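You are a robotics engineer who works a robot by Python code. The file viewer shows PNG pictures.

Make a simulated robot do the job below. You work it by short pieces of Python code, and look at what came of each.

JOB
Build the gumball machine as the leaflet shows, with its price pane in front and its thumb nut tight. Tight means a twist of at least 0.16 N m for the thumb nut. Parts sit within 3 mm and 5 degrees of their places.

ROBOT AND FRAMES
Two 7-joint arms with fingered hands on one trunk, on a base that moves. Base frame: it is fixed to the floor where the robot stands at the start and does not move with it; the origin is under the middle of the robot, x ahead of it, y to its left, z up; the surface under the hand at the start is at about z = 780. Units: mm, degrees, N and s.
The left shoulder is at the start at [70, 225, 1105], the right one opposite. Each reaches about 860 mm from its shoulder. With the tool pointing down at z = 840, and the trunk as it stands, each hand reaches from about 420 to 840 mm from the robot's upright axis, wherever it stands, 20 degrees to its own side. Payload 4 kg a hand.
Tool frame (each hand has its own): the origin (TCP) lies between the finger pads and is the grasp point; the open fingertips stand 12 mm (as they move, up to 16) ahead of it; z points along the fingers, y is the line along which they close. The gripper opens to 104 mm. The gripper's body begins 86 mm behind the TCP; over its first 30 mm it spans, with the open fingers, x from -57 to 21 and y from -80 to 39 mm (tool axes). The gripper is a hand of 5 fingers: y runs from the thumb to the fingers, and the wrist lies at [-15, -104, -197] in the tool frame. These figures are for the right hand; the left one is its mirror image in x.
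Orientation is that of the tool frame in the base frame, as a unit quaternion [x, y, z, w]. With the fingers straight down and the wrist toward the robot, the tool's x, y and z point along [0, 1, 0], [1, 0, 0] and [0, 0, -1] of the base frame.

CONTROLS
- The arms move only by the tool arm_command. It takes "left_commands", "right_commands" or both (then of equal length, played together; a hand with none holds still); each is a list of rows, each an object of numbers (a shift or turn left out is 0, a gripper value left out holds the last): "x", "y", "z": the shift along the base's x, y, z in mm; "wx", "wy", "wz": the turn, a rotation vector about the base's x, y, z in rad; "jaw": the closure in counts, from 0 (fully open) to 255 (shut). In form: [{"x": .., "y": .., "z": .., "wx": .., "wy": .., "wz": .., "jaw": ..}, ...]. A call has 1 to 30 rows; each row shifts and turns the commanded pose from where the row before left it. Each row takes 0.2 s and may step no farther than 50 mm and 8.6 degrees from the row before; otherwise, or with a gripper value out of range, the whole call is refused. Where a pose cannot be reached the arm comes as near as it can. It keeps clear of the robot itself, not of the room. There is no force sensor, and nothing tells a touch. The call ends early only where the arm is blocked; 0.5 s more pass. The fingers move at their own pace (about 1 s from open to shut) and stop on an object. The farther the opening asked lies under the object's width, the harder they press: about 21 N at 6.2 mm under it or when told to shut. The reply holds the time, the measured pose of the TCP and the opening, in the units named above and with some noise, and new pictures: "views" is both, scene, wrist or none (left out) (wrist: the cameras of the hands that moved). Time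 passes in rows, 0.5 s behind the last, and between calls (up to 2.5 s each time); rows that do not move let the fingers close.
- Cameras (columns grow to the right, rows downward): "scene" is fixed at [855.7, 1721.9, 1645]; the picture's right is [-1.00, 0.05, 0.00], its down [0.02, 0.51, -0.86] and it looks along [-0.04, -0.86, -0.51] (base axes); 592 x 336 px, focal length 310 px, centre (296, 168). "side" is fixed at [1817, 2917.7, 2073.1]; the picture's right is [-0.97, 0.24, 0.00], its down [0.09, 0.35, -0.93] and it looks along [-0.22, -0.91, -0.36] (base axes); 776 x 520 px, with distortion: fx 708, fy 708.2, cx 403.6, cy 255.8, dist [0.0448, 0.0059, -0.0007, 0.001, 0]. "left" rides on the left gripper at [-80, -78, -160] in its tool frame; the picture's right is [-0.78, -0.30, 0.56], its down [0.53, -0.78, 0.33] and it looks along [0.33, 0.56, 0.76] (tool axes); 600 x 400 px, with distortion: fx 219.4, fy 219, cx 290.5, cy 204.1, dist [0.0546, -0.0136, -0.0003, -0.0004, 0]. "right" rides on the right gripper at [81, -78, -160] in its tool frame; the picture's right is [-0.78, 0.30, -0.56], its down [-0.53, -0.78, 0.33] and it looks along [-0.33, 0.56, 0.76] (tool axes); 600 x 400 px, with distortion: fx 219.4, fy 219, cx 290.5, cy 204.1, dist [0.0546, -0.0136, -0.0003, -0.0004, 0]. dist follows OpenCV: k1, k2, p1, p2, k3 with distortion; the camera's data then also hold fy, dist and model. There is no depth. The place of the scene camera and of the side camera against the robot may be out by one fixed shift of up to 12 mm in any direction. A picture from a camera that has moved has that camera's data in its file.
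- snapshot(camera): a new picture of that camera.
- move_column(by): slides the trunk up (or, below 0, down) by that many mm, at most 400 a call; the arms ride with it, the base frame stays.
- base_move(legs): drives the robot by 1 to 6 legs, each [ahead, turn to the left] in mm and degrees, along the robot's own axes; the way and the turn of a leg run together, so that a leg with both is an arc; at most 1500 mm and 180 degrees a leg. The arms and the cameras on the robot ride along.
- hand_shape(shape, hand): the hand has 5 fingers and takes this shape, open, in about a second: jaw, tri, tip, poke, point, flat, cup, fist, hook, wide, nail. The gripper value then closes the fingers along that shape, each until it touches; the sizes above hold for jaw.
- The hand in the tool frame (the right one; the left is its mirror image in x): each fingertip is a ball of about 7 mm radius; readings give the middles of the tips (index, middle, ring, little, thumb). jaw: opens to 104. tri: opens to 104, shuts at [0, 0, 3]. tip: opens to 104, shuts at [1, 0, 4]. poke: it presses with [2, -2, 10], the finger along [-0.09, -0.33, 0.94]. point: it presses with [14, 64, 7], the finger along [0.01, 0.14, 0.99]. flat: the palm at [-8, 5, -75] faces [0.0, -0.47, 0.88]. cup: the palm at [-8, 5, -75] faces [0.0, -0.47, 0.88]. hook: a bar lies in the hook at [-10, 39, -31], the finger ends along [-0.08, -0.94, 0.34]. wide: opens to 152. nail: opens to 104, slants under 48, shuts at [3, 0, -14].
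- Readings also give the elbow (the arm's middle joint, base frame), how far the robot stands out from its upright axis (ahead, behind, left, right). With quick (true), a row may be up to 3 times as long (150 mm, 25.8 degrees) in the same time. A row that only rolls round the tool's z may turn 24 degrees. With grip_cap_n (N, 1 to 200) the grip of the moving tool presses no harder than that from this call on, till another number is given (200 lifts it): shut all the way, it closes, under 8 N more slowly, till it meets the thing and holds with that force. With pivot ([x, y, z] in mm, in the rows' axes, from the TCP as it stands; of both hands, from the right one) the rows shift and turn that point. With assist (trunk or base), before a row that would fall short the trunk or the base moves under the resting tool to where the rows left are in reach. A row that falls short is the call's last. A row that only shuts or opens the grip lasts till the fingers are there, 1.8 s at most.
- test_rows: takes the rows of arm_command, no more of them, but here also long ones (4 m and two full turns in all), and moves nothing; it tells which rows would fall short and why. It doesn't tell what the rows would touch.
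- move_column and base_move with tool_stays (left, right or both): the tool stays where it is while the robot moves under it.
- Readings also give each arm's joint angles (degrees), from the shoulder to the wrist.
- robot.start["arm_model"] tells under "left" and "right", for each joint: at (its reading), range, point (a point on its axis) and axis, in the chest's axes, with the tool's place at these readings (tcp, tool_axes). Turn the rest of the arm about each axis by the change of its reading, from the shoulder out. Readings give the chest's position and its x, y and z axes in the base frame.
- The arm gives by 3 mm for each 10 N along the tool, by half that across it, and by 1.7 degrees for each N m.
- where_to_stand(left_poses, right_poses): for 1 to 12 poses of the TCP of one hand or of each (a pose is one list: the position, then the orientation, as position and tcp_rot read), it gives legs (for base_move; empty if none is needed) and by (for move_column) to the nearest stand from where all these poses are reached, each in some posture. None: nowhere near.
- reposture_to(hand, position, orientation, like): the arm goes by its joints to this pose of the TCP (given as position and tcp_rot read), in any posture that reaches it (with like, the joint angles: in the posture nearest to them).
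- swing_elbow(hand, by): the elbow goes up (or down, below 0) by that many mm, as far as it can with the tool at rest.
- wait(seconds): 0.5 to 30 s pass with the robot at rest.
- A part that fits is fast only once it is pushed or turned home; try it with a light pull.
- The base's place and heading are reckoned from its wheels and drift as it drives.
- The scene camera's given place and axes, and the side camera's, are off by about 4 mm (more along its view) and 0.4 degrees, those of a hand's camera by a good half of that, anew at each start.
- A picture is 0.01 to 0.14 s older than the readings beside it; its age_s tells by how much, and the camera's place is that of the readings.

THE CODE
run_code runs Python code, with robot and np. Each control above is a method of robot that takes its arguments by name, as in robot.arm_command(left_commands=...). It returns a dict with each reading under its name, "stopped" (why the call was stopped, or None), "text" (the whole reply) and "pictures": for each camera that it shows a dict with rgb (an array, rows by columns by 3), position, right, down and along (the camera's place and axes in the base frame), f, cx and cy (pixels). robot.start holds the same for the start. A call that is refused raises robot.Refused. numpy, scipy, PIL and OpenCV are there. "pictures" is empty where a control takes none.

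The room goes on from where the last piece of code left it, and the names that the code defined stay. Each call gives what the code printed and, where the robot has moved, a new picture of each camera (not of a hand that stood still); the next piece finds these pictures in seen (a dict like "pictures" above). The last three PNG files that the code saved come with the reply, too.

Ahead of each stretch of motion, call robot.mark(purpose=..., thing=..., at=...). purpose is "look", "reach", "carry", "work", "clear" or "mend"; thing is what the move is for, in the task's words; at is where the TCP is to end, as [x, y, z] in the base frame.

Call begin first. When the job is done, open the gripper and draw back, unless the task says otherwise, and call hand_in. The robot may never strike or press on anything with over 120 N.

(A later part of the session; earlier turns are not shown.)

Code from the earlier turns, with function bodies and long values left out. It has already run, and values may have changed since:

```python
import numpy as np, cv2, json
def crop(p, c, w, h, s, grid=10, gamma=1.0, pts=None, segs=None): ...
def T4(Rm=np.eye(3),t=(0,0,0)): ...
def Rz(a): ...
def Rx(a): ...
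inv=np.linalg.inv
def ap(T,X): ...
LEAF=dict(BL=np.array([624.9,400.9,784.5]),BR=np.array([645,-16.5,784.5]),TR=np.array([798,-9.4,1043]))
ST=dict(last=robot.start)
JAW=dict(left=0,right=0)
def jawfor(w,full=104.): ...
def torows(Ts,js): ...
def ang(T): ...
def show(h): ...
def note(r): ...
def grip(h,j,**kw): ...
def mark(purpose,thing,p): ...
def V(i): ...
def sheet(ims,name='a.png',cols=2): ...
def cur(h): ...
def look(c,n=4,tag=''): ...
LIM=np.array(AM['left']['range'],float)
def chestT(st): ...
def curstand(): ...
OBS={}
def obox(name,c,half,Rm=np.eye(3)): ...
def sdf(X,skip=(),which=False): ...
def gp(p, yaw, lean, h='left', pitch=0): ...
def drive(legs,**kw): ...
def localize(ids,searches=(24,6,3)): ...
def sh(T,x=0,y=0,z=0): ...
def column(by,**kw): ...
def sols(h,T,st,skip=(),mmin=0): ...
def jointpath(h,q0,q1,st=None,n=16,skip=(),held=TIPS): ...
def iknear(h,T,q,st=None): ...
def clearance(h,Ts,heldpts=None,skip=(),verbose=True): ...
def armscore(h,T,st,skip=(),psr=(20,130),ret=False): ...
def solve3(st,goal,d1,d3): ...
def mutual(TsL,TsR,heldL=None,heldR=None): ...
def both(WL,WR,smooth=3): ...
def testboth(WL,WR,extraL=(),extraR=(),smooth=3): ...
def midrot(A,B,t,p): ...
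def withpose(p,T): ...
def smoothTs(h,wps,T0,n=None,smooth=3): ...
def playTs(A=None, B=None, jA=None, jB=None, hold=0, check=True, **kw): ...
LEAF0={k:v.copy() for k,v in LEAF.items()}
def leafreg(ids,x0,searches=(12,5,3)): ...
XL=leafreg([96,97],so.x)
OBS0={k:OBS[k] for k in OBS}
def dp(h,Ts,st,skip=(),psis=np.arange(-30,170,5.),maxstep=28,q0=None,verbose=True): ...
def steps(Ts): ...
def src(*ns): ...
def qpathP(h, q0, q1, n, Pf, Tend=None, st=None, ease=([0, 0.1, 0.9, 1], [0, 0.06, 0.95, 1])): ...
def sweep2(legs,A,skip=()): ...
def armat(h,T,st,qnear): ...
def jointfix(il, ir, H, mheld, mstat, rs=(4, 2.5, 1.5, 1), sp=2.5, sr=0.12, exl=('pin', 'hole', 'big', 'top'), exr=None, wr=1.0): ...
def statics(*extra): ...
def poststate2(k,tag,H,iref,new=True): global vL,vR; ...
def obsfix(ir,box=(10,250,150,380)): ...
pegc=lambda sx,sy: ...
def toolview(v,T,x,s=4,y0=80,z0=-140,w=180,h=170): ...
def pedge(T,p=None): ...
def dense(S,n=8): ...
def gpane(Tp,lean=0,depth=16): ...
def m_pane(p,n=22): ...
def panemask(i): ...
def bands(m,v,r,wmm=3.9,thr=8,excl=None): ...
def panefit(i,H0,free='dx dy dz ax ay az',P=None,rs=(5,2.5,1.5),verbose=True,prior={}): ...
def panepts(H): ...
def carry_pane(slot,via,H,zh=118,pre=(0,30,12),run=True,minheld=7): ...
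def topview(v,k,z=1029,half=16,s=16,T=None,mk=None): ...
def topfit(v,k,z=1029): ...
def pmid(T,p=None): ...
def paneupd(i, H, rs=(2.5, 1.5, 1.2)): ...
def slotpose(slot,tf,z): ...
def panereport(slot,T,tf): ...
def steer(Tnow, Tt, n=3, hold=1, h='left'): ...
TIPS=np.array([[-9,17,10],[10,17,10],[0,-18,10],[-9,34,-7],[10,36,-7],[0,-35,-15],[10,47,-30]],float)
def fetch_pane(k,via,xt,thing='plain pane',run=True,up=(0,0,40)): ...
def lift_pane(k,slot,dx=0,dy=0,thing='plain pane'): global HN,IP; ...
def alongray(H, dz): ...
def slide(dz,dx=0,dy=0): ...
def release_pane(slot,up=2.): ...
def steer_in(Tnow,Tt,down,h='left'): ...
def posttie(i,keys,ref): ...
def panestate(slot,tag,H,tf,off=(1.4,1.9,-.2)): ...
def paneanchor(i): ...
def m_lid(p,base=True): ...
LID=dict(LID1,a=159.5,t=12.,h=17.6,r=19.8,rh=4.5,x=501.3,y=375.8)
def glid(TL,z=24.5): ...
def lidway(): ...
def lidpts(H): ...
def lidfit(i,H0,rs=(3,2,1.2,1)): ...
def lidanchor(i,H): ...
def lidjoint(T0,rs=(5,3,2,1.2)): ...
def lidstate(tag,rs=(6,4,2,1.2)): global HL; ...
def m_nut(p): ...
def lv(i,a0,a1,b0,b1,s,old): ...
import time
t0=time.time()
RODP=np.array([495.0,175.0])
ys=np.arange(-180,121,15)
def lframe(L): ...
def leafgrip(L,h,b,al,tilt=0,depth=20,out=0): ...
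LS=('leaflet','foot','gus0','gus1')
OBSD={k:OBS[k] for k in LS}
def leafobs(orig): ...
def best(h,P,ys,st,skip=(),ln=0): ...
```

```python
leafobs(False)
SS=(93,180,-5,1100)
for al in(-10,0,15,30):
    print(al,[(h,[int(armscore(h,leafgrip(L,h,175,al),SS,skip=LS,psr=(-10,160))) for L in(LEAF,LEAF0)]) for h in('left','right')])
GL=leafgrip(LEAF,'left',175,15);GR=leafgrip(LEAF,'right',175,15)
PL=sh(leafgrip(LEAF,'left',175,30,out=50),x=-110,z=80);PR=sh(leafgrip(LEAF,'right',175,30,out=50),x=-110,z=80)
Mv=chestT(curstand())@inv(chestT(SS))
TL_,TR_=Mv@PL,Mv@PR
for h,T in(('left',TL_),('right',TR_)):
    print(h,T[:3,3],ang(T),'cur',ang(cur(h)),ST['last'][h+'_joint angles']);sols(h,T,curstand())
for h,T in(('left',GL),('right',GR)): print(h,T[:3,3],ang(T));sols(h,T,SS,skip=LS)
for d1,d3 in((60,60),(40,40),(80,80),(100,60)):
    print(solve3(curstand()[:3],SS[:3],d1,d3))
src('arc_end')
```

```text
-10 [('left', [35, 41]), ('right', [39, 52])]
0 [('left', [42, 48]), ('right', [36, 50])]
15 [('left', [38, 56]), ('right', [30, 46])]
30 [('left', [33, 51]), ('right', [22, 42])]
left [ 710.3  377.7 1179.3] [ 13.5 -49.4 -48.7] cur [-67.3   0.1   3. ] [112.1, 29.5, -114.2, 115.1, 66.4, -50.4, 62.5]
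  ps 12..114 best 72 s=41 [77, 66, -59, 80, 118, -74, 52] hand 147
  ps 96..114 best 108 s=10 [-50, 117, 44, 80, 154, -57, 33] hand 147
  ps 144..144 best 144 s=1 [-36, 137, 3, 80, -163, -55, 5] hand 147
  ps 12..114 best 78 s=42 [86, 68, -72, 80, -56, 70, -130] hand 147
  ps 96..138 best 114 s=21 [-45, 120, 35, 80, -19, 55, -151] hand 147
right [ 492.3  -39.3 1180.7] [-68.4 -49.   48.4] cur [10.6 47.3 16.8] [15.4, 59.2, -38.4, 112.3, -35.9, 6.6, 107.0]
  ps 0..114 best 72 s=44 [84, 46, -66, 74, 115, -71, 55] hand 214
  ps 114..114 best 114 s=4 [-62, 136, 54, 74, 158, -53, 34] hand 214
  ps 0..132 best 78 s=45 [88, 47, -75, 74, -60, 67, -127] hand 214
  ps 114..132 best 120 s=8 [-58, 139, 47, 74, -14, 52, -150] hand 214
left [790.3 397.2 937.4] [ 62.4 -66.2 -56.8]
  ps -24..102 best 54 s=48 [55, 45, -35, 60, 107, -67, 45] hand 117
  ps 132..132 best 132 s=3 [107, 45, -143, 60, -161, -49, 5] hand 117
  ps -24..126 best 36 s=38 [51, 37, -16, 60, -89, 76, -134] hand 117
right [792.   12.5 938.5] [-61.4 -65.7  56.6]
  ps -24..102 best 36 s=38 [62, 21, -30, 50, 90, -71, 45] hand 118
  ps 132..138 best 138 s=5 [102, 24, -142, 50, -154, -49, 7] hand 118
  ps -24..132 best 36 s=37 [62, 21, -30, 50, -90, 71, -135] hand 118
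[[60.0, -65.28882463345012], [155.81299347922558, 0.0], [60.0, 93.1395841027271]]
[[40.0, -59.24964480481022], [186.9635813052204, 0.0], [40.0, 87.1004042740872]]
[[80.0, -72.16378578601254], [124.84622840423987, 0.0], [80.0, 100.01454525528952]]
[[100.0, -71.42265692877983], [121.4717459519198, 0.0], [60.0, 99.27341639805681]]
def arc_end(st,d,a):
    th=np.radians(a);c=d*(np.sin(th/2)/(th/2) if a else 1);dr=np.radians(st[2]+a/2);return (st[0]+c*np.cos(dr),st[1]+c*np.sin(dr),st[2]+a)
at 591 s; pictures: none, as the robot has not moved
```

```python
print(LIM)
stc=curstand()
qR0=np.array(ST['last']['right_joint angles']);qR1=iknear('right',TR_,np.array([84,46,-66,74,115,-71,55]));print(qR1)
print(jointpath('right',qR0,qR1))
p0=cur('right')[:3,3];p1=TR_[:3,3]
PfR=lambda t:p0+(p1-p0)*t+np.array([-10,-50,0])*np.sin(np.pi*t)
BR_,qs=qpathP('right',qR0,qR1,20,PfR,Tend=TR_)
print(steps([cur('right')]+BR_));print(np.round(qs[::3]).astype(int));clearance('right',BR_,TIPS[:,:3])
Tc=cur('left')
AL_=[Tc]*3+list(smoothTs('left',[(sh(Tc,z=55),18,None),(sh(midrot(Tc,TL_,.15,Tc[:3,3]+[25,20,0]),z=95),30,None),(TL_,30,None)],Tc,17)[1:])
print(len(AL_),steps([Tc]+AL_));clearance('left',AL_,TIPS[:,:3]);print(mutual(AL_,BR_))
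print(dp('left',AL_,stc,q0=np.array(ST['last']['left_joint angles']),skip=('boss','rod','lid')))
print(robot.test_rows(left_commands=torows([Tc]+AL_,[120]*21),right_commands=torows([cur('right')]+BR_,[150]*21))['text'][:500])
```

```text
[[ -66.  170.]
 [ -23.  147.]
 [-147.  147.]
 [   2.  144.]
 [-164.  164.]
 [-115.  115.]
 [-172.  172.]]
[ 83.6  46.2 -66.5  74.5 114.7 -70.7  55.3]
[([411, 18, 979], 59), ([432, -11, 994], 87), ([450, -40, 1005], 114), ([465, -68, 1014], 141), ([478, -93, 1019], 144), ([488, -115, 1023], 155), ([497, -131, 1025], 169), ([504, -143, 1026], 187), ([509, -148, 1029], 207), ([513, -148, 1033], 213), ([516, -143, 1040], 209), ([517, -133, 1051], 203), ([517, -119, 1066], 194), ([514, -101, 1087], 181), ([510, -81, 1113], 171), ([503, -60, 1144], 168), ([492, -39, 1181], 176)]
[(9, 3), (9, 3), (16, 5), (16, 5), (16, 5), (15, 4), (14, 4), (14, 4), (13, 4), (13, 4), (12, 4), (12, 5), (12, 5), (13, 6), (13, 6), (13, 7), (14, 7), (14, 8), (6, 4), (6, 4)]
[[ 17  60 -39 113 -31   4 105]
 [ 23  65 -44 116 -10  -7  98]
 [ 34  67 -48 118  15 -20  90]
 [ 48  66 -52 117  40 -32  81]
 [ 62  62 -55 110  65 -45  72]
 [ 74  55 -60  95  90 -58  64]
 [ 82  48 -65  78 111 -69  57]]
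hand [93, 99, 109, 113, 118, 123, 129, 135, 142, 150, 157, 166, 175, 184, 194, 204, 214, 214, 214, 214]
held [78, 83, 93, 105, 113, 120, 127, 132, 138, 144, 149, 153, 157, 161, 166, 171, 177, 183, 184, 184]
20 [(0, 0), (0, 0), (0, 0), (5, 0), (13, 0), (18, 0), (19, 1), (24, 5), (26, 7), (26, 7), (27, 7), (27, 7), (27, 7), (27, 7), (27, 7), (27, 7), (27, 7), (27, 7), (20, 5), (7, 2)]
hand [17, 17, 17, 19, 28, 43, 61, 83, 106, 126, 133, 137, 147, 160, 176, 180, 166, 154, 148, 147]
held [-2, -2, -2, -2, 3, 11, 21, 38, 59, 77, 96, 105, 113, 124, 139, 157, 169, 155, 146, 143]
[120, 124, 132, 142, 153, 163, 176, 195, 220, 245, 270, 295, 320, 345, 368, 392, 415, 433, 448, 452]
(np.float64(28.94424259696234), [([91, 33, -90, 115, 60, -68, 52], 90, 28), ([91, 33, -90, 115, 60, -68, 52], 90, 28), ([91, 33, -90, 115, 60, -68, 52], 90, 28), ([91, 33, -89, 115, 61, -68, 52], 90, 28), ([92, 33, -88, 115, 63, -69, 52], 90, 29), ([94, 33, -87, 115, 65, -70, 51], 90, 29), ([96, 34, -86, 114, 69, -71, 50], 90, 30), ([99, 36, -86, 113, 74, -70, 50], 90, 31), ([96, 40, -80, 111, 78, -72, 50], 85, 33), ([91, 44, -74, 109, 81, -73, 50], 80, 34), ([92, 48, -74, 108, 86, -71, 50], 80, 36), ([92, 52, -75, 106, 92, -68, 49], 80, 38), ([92, 56, -75, 103, 97, -67, 49], 80, 41), ([92, 59, -76, 100, 102, -66, 48], 80, 44), ([91, 62, -76, 96, 107, -66, 48], 80, 47), ([91, 64, -76, 93, 112, -66, 47], 80, 49), ([90, 66, -77, 89, 117, -67, 47], 80, 47), ([89, 67, -77, 84, 121, -68, 48], 80, 42), ([89, 68, -77, 81, 124, -69, 48], 80, 39), ([89, 68, -77, 80, 125, -69, 49], 80, 38)])
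every row is in reach
left fingertips at the last pose, as now bent (base frame): [[573.0, 582.0, 1172.0], [567.0, 592.0, 1158.0], [565.0, 661.0, 1188.0], [561.0, 673.0, 1183.0], [532.0, 593.0, 1189.0]]
right fingertips at the last pose, as now bent (base frame): [[510.0, 133.0, 1173.0], [502.0, 125.0, 1160.0], [476.0, 69.0, 1188.0], [471.0, 58.0, 1184.0], [467.0, 134.0, 1190.0]]
at 591 s; pictures: scene, side
```

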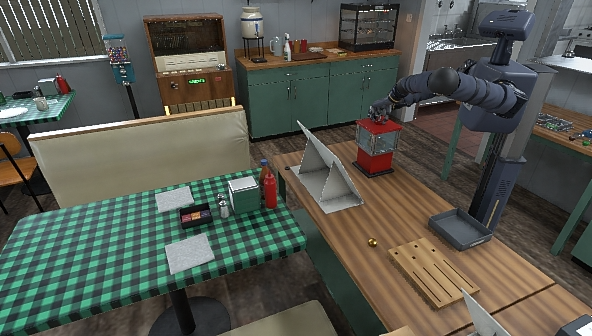

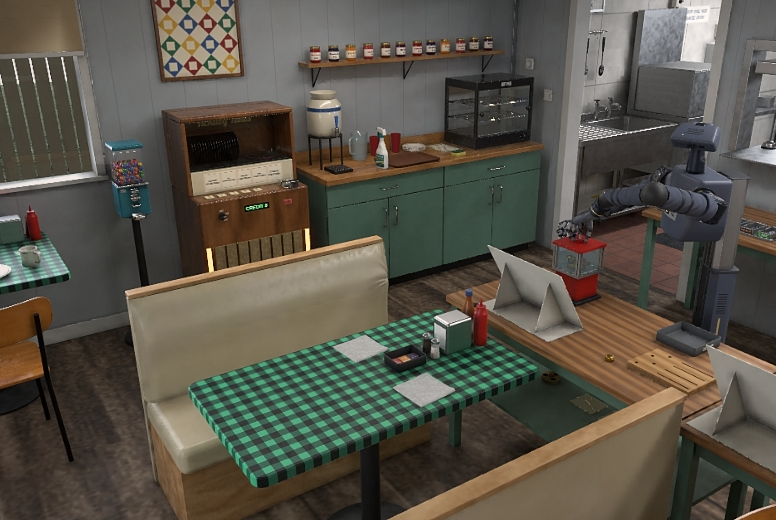

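```python
mark('clear','lid',cur('left'))
grip('left',jawfor(54))
T1,T=lidstate('lid released')
```

```text
left W [ 494.4  173.2 1047.5] ypr [-67.2   0.1   3. ] w 56.5 q [112.0, 29.4, -114.2, 115.0, 66.4, -50.4, 62.6] elbow [ 552.7  549.3 1342.5]
   tips [[-7.8, 38.2, 2.9], [8.2, 33.3, 4.0], [25.0, -7.5, -55.9], [35.7, -7.5, -61.6], [-0.2, -36.9, 3.1]]
view 338 left lid released
view 339 right lid released obs
obs sway (0.14, 0.5, -1.31)
[[-7.8, 38.2, 2.9], [8.2, 33.3, 4.0], [25.0, -7.5, -55.9], [35.7, -7.5, -61.6], [-0.2, -36.9, 3.1]]
dx=-0.13(0.10) dy=0.05(0.08) dz=1.00(0.16) ax=-0.14(0.31) ay=-0.21(0.20) az=-0.26(0.08)
   n/medres: [(338, 73, 0.15)]
lid [ 495.2  175.1 1022.9] ypr [ 0.7 -0.2 -0.6]
anchor 338 n [13] 77 shift W [-1.19, 0.17, 0.15] rot [0.09, 0.01, 0.06] med 0.03
true-read [-1.8  0.7  1. ]
dx=-0.25(0.06) dy=-0.09(0.06) dz=-0.01(0.09) ax=0.58(0.06) ay=0.63(0.09) az=0.10(0.06)
   n/medres: [(338, 64, 0.16), (339, 68, 0.26)]
lid [ 493.8  174.9 1023.1] ypr [ 0.7  0.4 -0.1] hole [ 493.9  174.9 1041.1] corners z [1023.7 1023.6 1022.7 1022.5]
boss top in tool [ 2.  -0.4 -3.8]
at 592 s; pictures: scene, left, side, a.png
```

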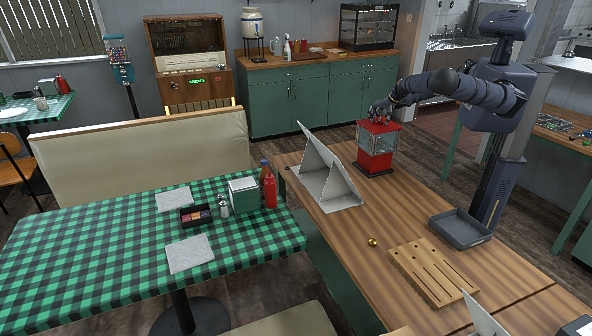

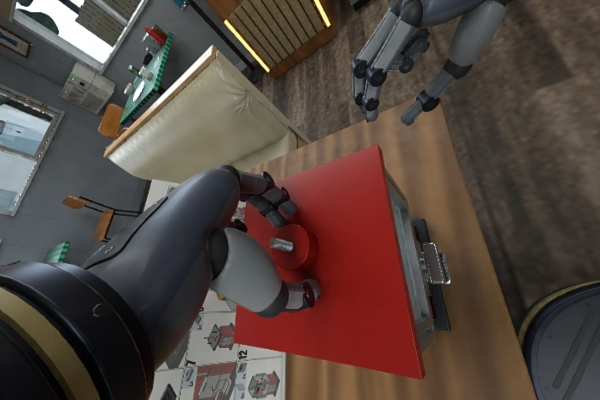

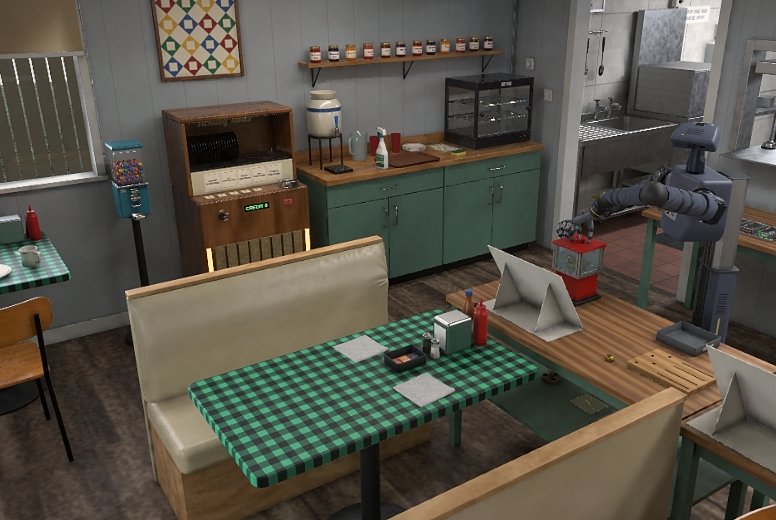

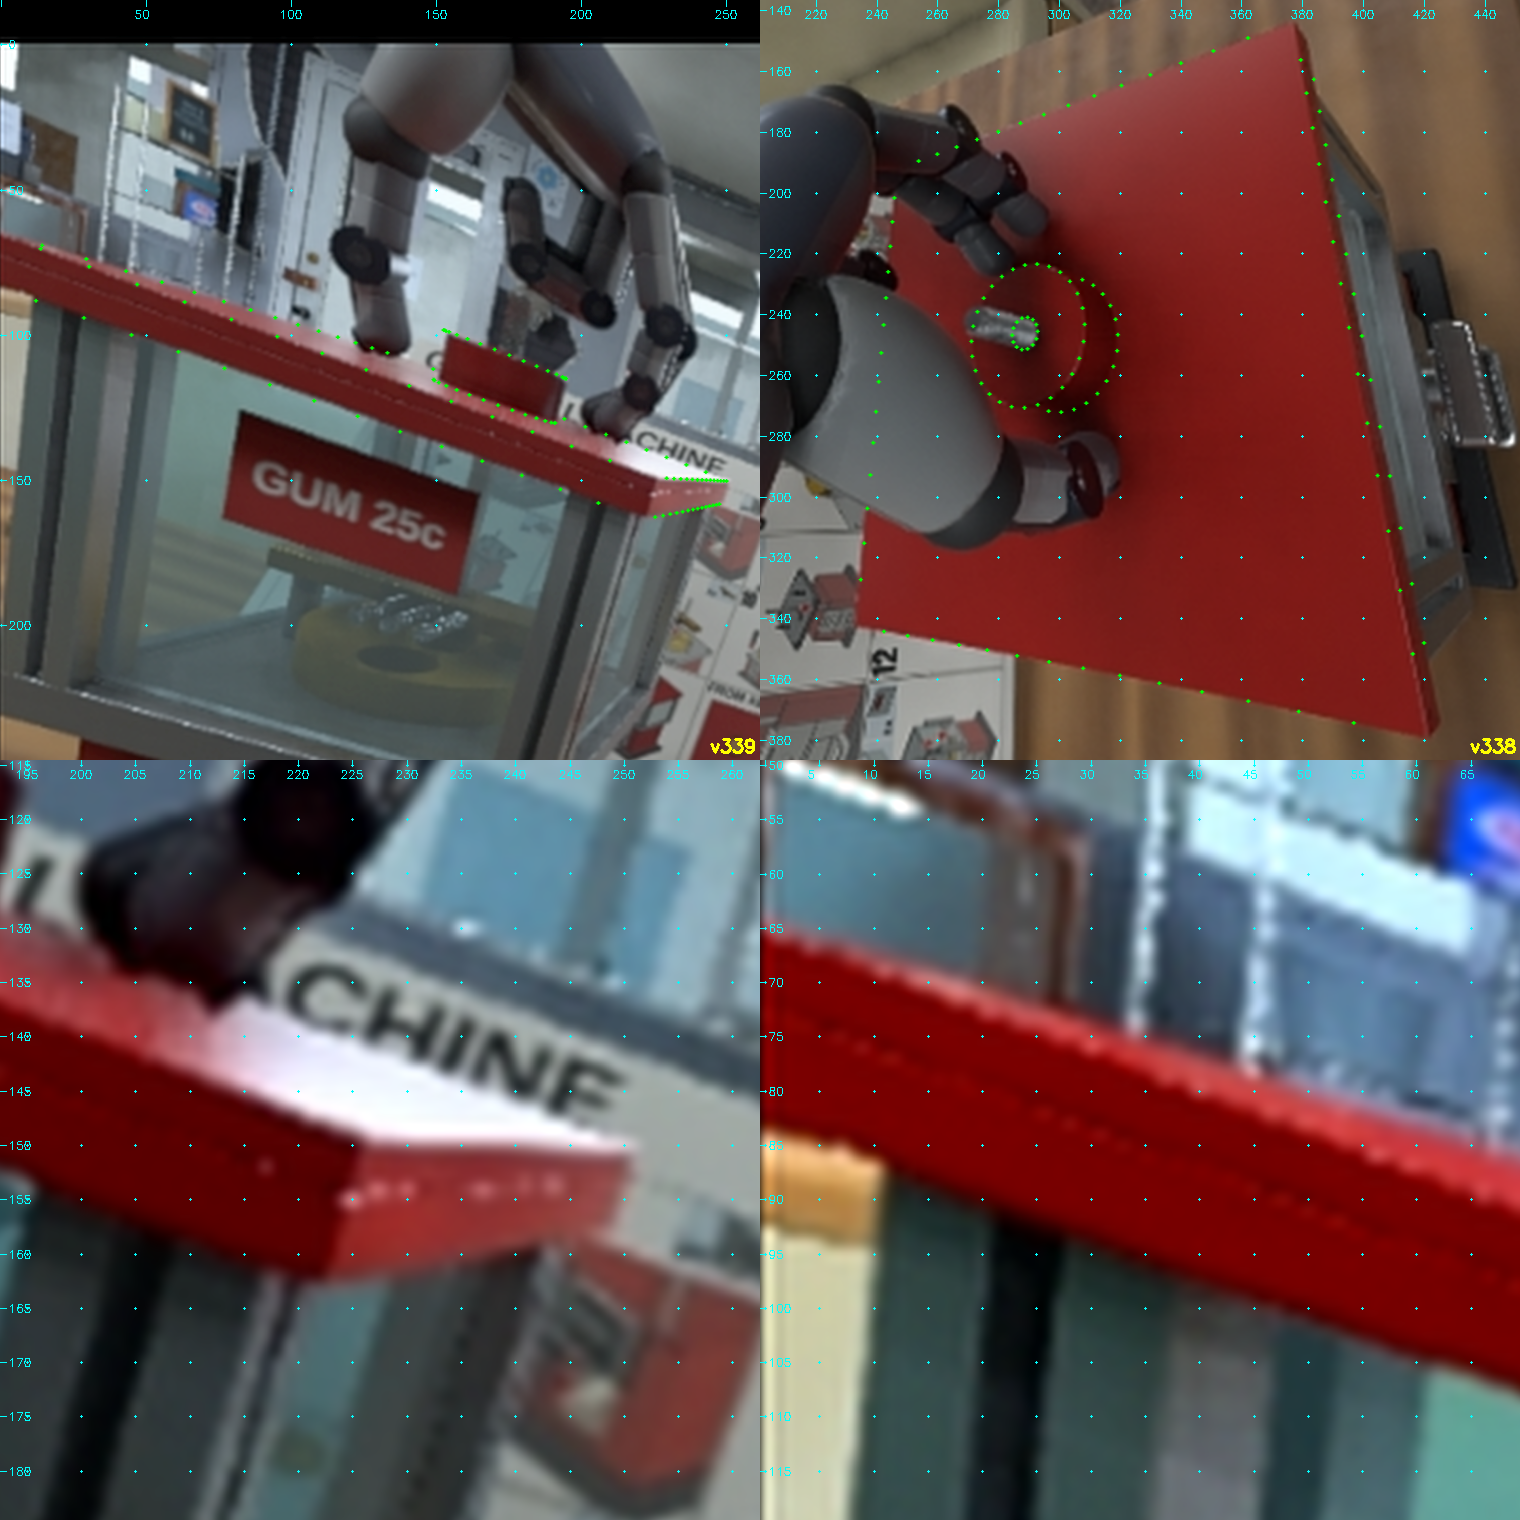

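```python
LIDF=withpose(LID,T4(Rz(.7),(494.5,174.9,1023.1)))
Tc=cur('left')
AL_=list(smoothTs('left',[(sh(Tc,z=55),18,None),(sh(midrot(Tc,TL_,.15,Tc[:3,3]+[25,20,0]),z=95),30,None),(TL_,30,None)],Tc,20)[1:])
mark('clear','lid',TL_)
jA=[JAW['left']]*8+[jawfor(44)]*12
playTs(AL_,BR_,jA,[jawfor(44)]*20)
legs=solve3(curstand()[:3],SS[:3],60,60);print(legs)
A={h:armat(h,cur(h),curstand(),np.array(ST['last'][h+'_joint angles'])) for h in('left','right')}
sweep2(legs,A)
```

```text
left W [ 710.   377.1 1178.1] ypr [ 13.5 -49.5 -48.3] w 44.5 q [105.4, 68.5, -99.9, 79.8, 134.4, -64.2, 44.2] elbow [ 514.5  757.8 1273.6]
   err [-0.3 -0.6 -1.3] [ 0.3  0.2 -0.1]
right W [ 493.   -38.5 1180.7] ypr [-68.5 -49.2  48.2] w 42.9 q [89.7, 47.3, -76.9, 74.3, 121.3, -66.8, 53.1] elbow [  70.9 -121.2 1242.7]
   err [0.7 0.7 0. ] [0.  0.2 0.1]
[[60.0, -65.40370965844663], [155.6881058780662, 0.0], [60.0, 93.24889098405727]]
[60, -65] {'left': 140, 'right': 194} edge 267 xmin 60 -> [ 82. 376.] -98.2
[156, 0] {'left': 173, 'right': 638} edge 270 xmin 60 -> [ 60. 222.] -98.2
[60, 93] {'left': 132, 'right': 163} edge 257 xmin 59 -> [ 93. 180.] -5.0
at 597 s; pictures: scene, right, left, side
```

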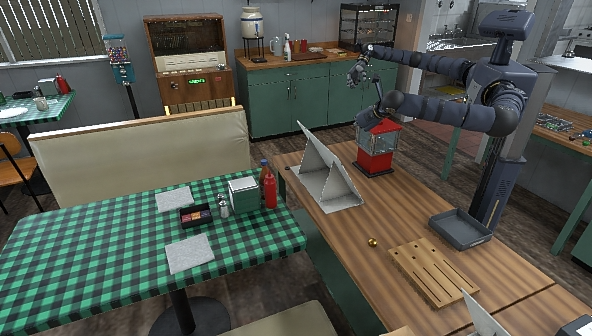

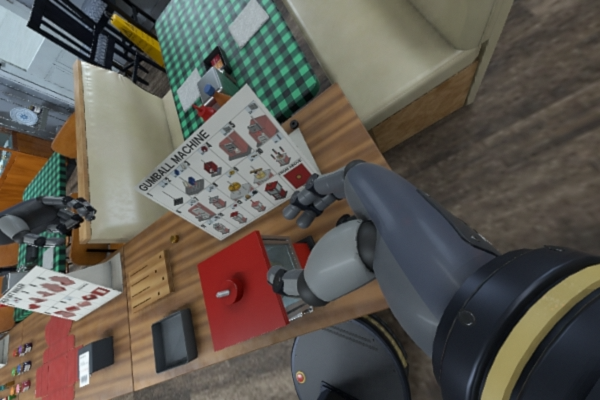

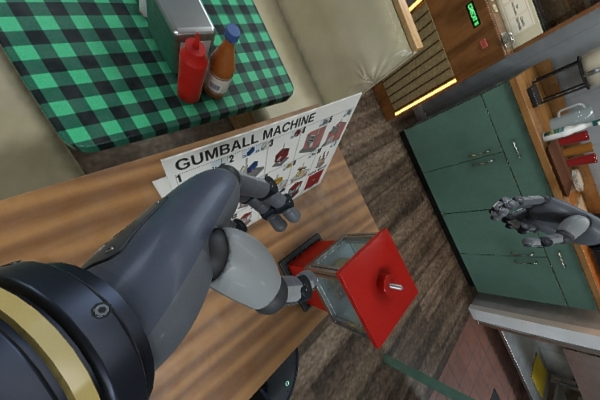

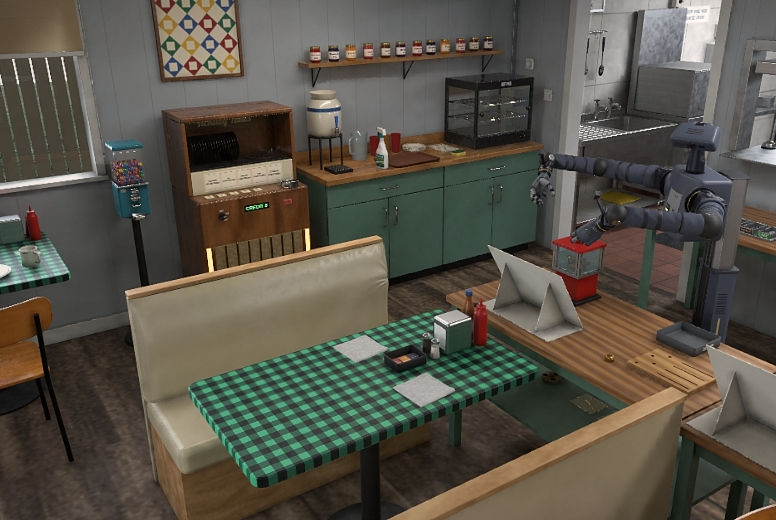

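```python
i0=look('left',4,'before drive S')['id'];i1=look('right',4,'before drive S')['id']
mark('mend','leaflet stand',sh(PL,z=140))
drive(legs)
il=look('left',4,'at S')['id'];ir=look('right',4,'at S')['id']
localize([il,ir])
for h in('left','right'): show(h)
```

```text
view 340 left before drive S
view 341 right before drive S
time_s: 605.9
 ['trunk travel left (down, up): [-730.0, 210.0]', 'robot x, y, heading: [35.5, 200.9, 15.4]', 'stands out: [685.0, 270.0, 588.0, 525.0]']
stand [  87.6  179.2   -4.3 1234. ]
view 342 left at S
view 343 right at S
shift [4.25, -1.12, -0.55] +- [0.65, 0.61, 0.06] n [324, 290] med 0.03 fix [[-0.12, -0.26, -0.0, 0.02, -0.0, -0.01], [0.31, 0.39, 0.25, -0.03, 0.11, -0.0]] stand [  92.   182.    -4.9 1234. ]
left W [ 690.2  442.7 1178. ] ypr [ 41.5 -49.5 -48.5] w 44.5 q [109.2, 68.1, -104.5, 79.8, 136.5, -63.5, 43.4] elbow [ 339.   685.3 1278.6]
right W [ 694.2  -26.8 1180.8] ypr [-40.4 -49.   48.4] w 42.9 q [90.0, 47.4, -76.5, 74.2, 121.2, -67.2, 53.2] elbow [ 358.7 -297.8 1238.1]
at 606 s; pictures: scene, right, left, side
```

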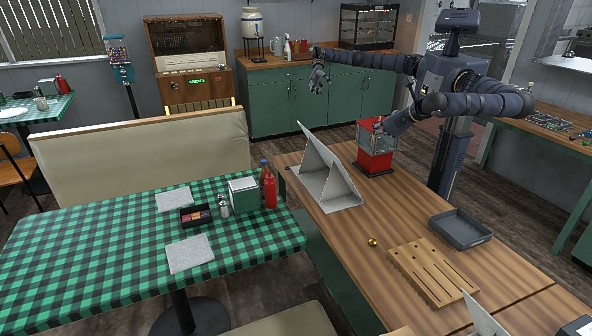

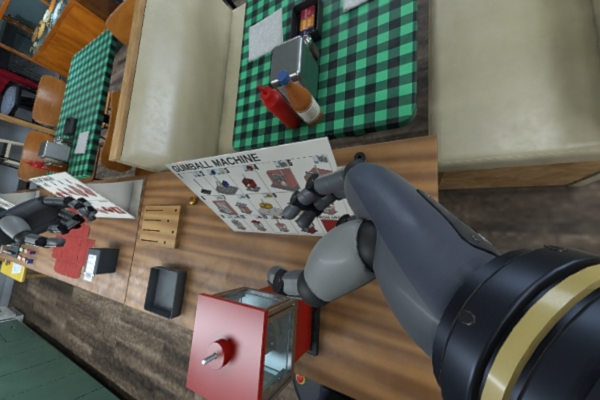

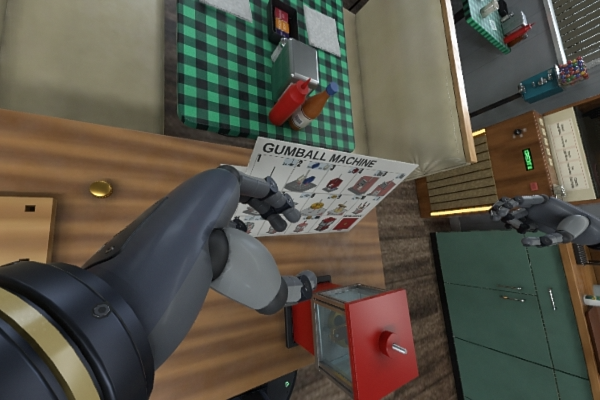

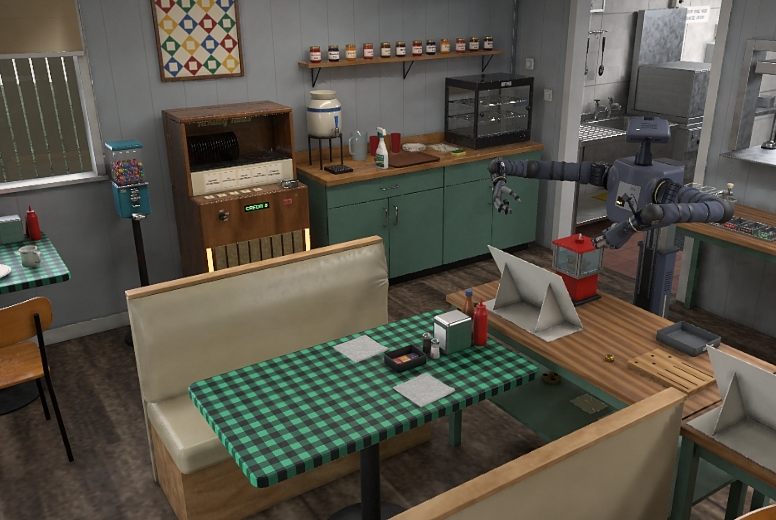

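```python
for h in('left','right'): clearance(h,[sh(cur(h),z=-d) for d in(0,70,134)],TIPS[:,:3])
mark('mend','leaflet stand',sh(cur('left'),z=-134))
column(-134)
il=look('left',4,'leaf pre')['id'];ir=look('right',4,'leaf pre')['id']
localize([342,343,il,ir],searches=(6,3))
for h in('left','right'): show(h)
def leafsegs(L):
    O_,e,uu,n,W=lframe(L);c=[O_,O_+e*W,O_+e*W+uu*300.5,O_+uu*300.5];return [(c[k],c[(k+1)%4]) for k in range(4)]
sheet([crop(V(i),(300,200),600,400,1.6,grid=50,segs=leafsegs(LEAF)) for i in(il,ir)],cols=1)
```

```text
hand [199, 164, 136]
held [172, 135, 107]
hand [195, 160, 131]
held [172, 128, 98]
column [  90.4  184.1   -4.9 1103.9] [-596.0, 344.0]
view 344 left leaf pre
view 345 right leaf pre
shift [0.12, -0.22, 0.01] +- [0.39, 0.44, 0.04] n [324, 292, 412, 319] med 0.03 fix [[-0.21, -0.21, -0.04, 0.01, -0.01, -0.01], [0.24, 0.5, 0.34, -0.03, 0.1, 0.0], [-0.22, -0.09, 0.14, -0.02, 0.01, -0.09], [1.15, 0.07, -0.06, -0.04, 0.1, 0.01]] stand [  90.5  183.8   -4.9 1103.9]
left W [ 690.1  442.8 1045.4] ypr [ 41.3 -49.4 -48.6] w 44.5 q [107.9, 68.3, -102.9, 79.9, 135.8, -63.6, 43.7] elbow [ 341.6  684.5 1142.4]
right W [ 693.5  -27.  1048.3] ypr [-40.4 -48.9  48.5] w 42.9 q [89.4, 47.4, -75.7, 74.3, 120.8, -67.3, 53.3] elbow [ 360.7 -297.6 1110.4]
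at 608 s; pictures: scene, right, left, side, a.png
```

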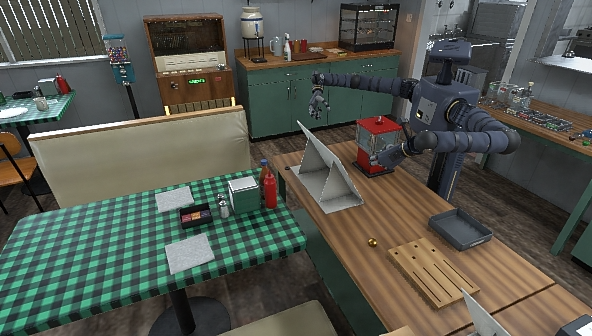

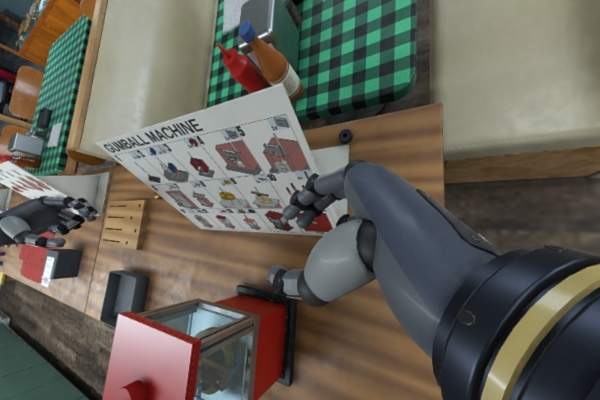

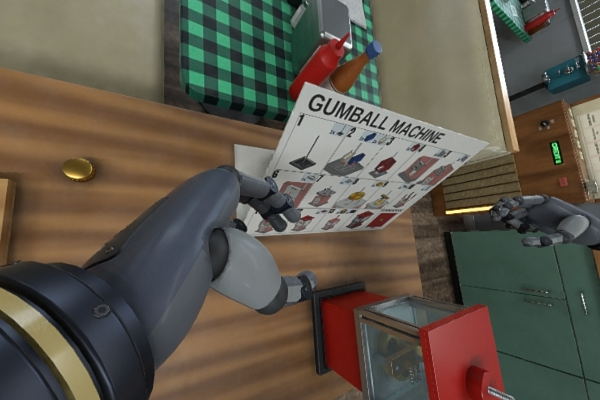

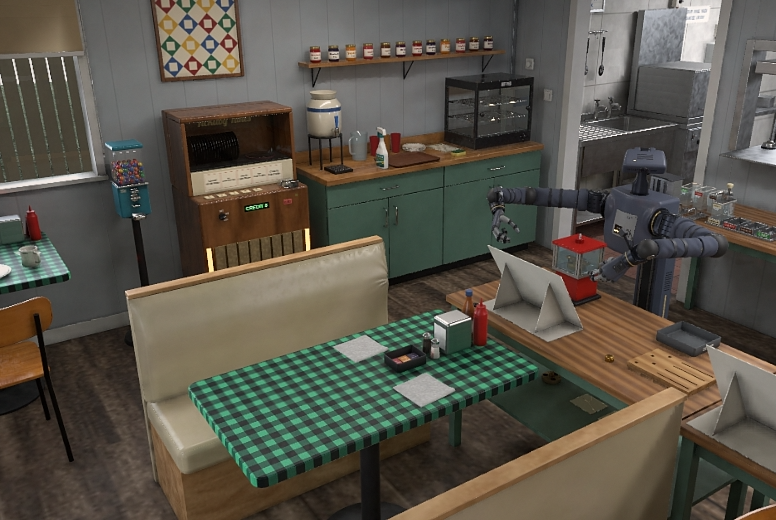

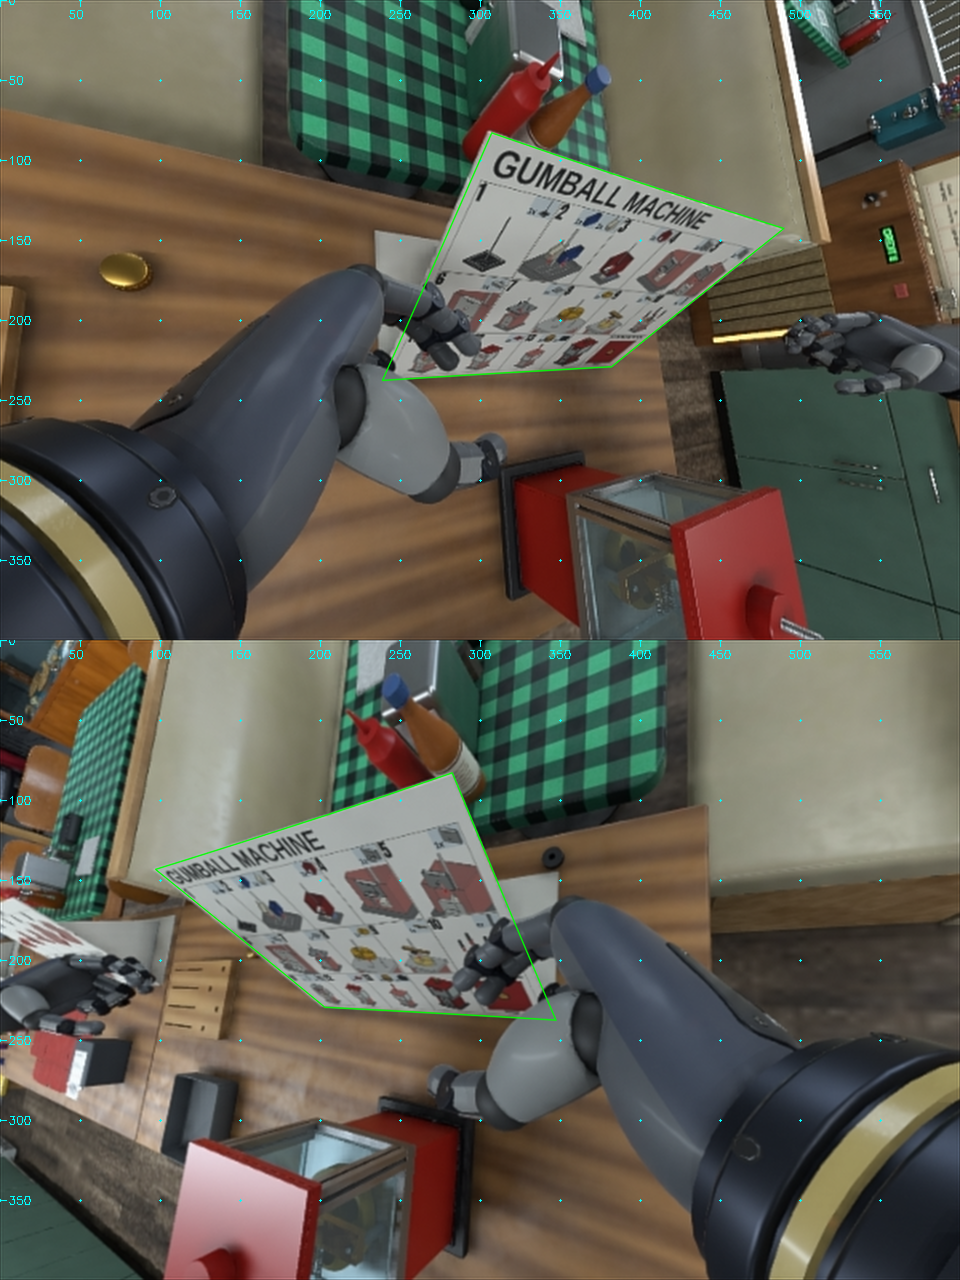

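```python
print(TIPS)
def tipsat(w,h='left'):
    s=1 if h=='left' else -1;g=w/2+7
    return np.array([[-8*s,g,4,8],[8*s,g,4,8],[0,-g,3,9],[-8*s,g+14,-18,10],[8*s,g+14,-18,10],[0,-g-8,-15,11],[26*s,-7,-56,9],[36*s,-7,-62,9]],float)
def tipclear(h,Ts,w,skip=()):
    P=tipsat(w,h);return [int(round((sdf(ap(T,P[:,:3]),skip)-P[:,3]).min())) for T in Ts]
def lg(L,h,out=0,al=15): return leafgrip(L,h,175,al,depth=24,out=out)@T4(t=(0,2.5,0))
Ws={}
for h in('left','right'):
    Ws[h]=[(lg(LEAF,h,60),22,None),(lg(LEAF,h,45),15,None),(lg(LEAF,h),14,None)]
A_,B_=both(Ws['left'],Ws['right'])
for h,X in(('left',A_),('right',B_)):
    clearance(h,X,None);print(tipclear(h,X,44))
    print(dp(h,list(X)+[lg(LEAF0,h)],curstand(),skip=LS)[0])
testboth(Ws['left'],Ws['right'],[lg(LEAF0,'left')],[lg(LEAF0,'right')])
print([lg(LEAF0,h)[:3,3]-lg(LEAF,h)[:3,3] for h in('left','right')])
```

```text
[[ -9.  17.  10.]
 [ 10.  17.  10.]
 [  0. -18.  10.]
 [ -9.  34.  -7.]
 [ 10.  36.  -7.]
 [  0. -35. -15.]
 [ 10.  47. -30.]]
hand [137, 132, 120, 105, 91, 80, 73, 71, 66, 55, 41, 28, 19, 16]
held [0, 0, 0, 0, 0, 0, 0, 0, 0, 0, 0, 0, 0, 0]
[92, 88, 74, 58, 43, 28, 21, 25, 28, 19, 14, 14, 14, 14]
37.1819712369863
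hand [133, 128, 117, 101, 88, 78, 72, 70, 66, 55, 42, 29, 19, 16]
held [0, 0, 0, 0, 0, 0, 0, 0, 0, 0, 0, 0, 0, 0]
[90, 85, 71, 55, 41, 26, 19, 24, 28, 19, 14, 14, 14, 14]
25.614310698377018
every row is in reach
left 
[array([-77.5,  -8.6,   0. ]), array([-63. ,  -8.3,   0. ])]
at 608 s; pictures: scene, side
```

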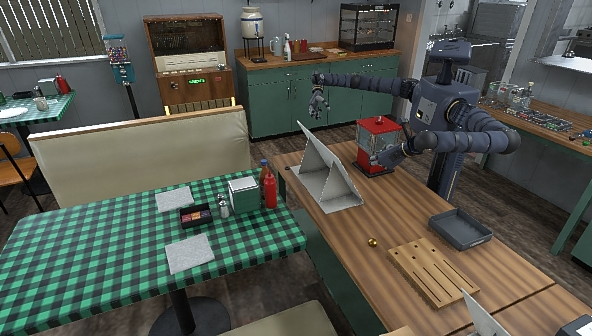

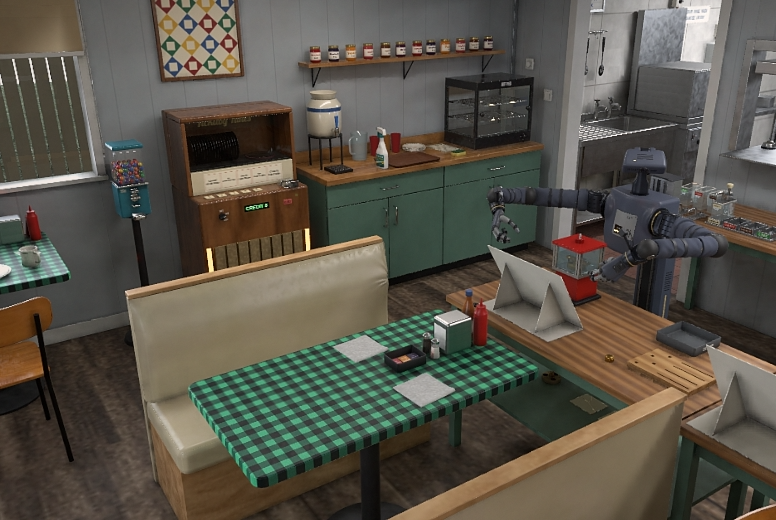

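```python
mark('mend','leaflet stand',lg(LEAF,'left'))
playTs(list(A_[1:]),list(B_[1:]))
il=look('left',4,'leaf straddle')['id'];ir=look('right',4,'leaf straddle')['id']
sheet([crop(V(i),(300,220),240,200,3.2,grid=20,segs=leafsegs(LEAF)) for i in(il,ir)],cols=2)
O_,e,uu,n,W=lframe(LEAF)
for h in('left','right'):
    P=ap(cur(h),np.array(ST['last'][h+'_fingertips']))-O_;print(h,np.c_[P@e,P@uu,P@n].round(1).tolist())
```

```text
left W [793.4 394.5 936.4] ypr [ 62.2 -66.  -56.5] w 44.5 q [75.6, 52.1, -79.6, 59.0, 140.6, -52.8, 34.2] elbow [ 411.6  631.  1050.4]
   err [1.  1.3 0.2] [ 0.2  0.2 -0. ]
right W [795.6  15.4 935.7] ypr [-61.  -65.2  56.5] w 42.9 q [74.6, 29.5, -70.5, 47.5, 126.9, -56.2, 38.5] elbow [ 416.9 -219.3 1026.9]
   err [ 1.5 -1.1 -1.6] [-0.3  0.   0. ]
view 346 left leaf straddle
view 347 right leaf straddle
left [[25.4, 184.8, -32.7], [21.1, 167.6, -32.0], [-40.5, 167.3, 3.8], [-50.7, 157.1, 5.2], [22.7, 176.5, 26.8]]
right [[391.9, 182.1, -33.9], [396.9, 165.4, -33.7], [457.8, 165.6, 2.1], [467.6, 157.1, 3.6], [395.5, 174.8, 25.1]]
at 612 s; pictures: scene, right, left, side, a.png
```

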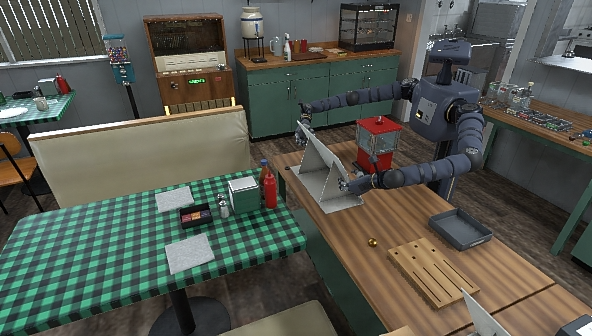

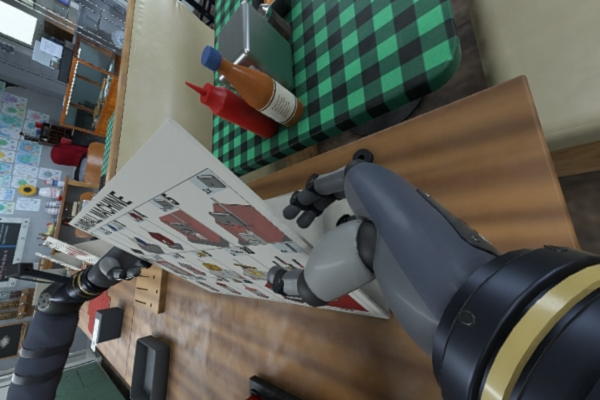

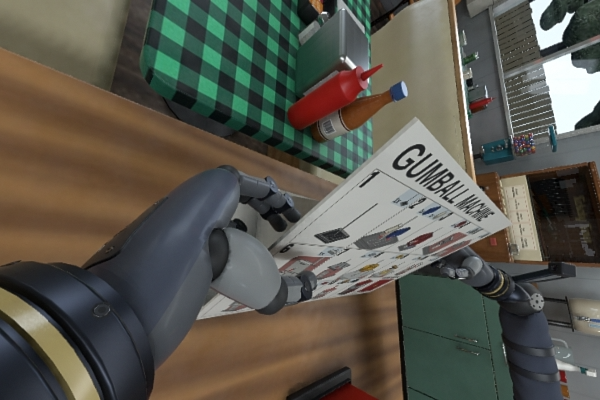

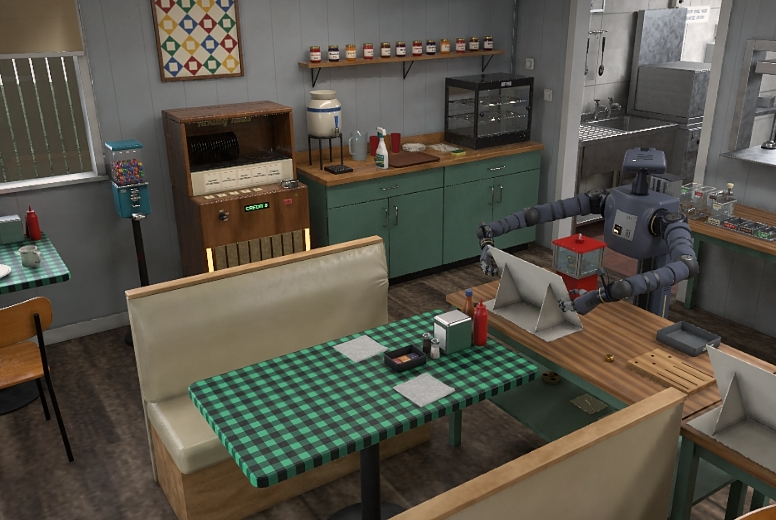

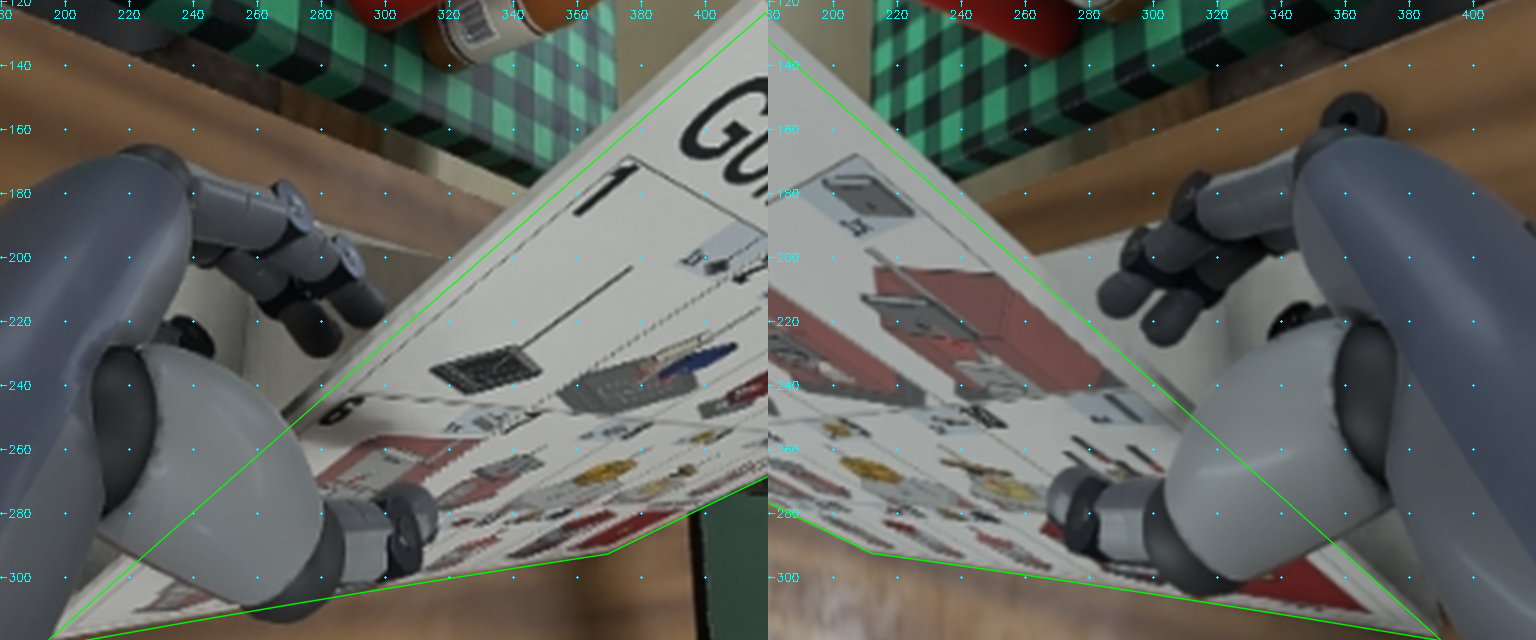

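```python
mark('mend','leaflet stand',cur('left'))
r=note(robot.arm_command(left_commands=[dict(jaw=255)],right_commands=[dict(jaw=255)],grip_cap_n=12));JAW['left']=JAW['right']=255
for h in('left','right'):
    show(h);P=ap(cur(h),np.array(ST['last'][h+'_fingertips']))-O_;print(h,np.c_[P@e,P@uu,P@n].round(1).tolist())
il=look('left',4,'leaf pinched')['id'];ir=look('right',4,'leaf pinched')['id']
print(XL,leafreg([il,ir],[0,0,0],searches=(6,3)))
```

```text
left W [791.9 393.2 934.3] ypr [ 62.3 -66.2 -56.4] w 0.0 q [75.5, 52.0, -79.7, 59.0, 140.6, -52.8, 34.3] elbow [ 412.8  628.1 1052.3]
left [[26.6, 181.5, -4.3], [21.3, 163.9, -6.3], [-43.8, 167.2, 4.2], [-52.3, 156.5, 5.1], [23.7, 173.6, 8.0]]
right W [795.5  15.7 935.6] ypr [-61.1 -65.3  56.4] w 0.0 q [74.6, 29.5, -70.5, 47.6, 126.9, -56.2, 38.6] elbow [ 416.9 -219.3 1026.9]
right [[392.1, 182.4, -6.4], [398.4, 165.1, -7.5], [464.1, 167.5, 2.3], [472.2, 158.3, 3.4], [395.7, 174.1, 4.3]]
view 348 left leaf pinched
view 349 right leaf pinched
[-1.   1.1  0.6] [39, 161] 0.26
[-0.9  1.2  0.6] [38, 290] 0.28
[70.1  7.7 -2.2] [-0.9  1.2  0.6]
at 614 s; pictures: scene, right, left, side
```

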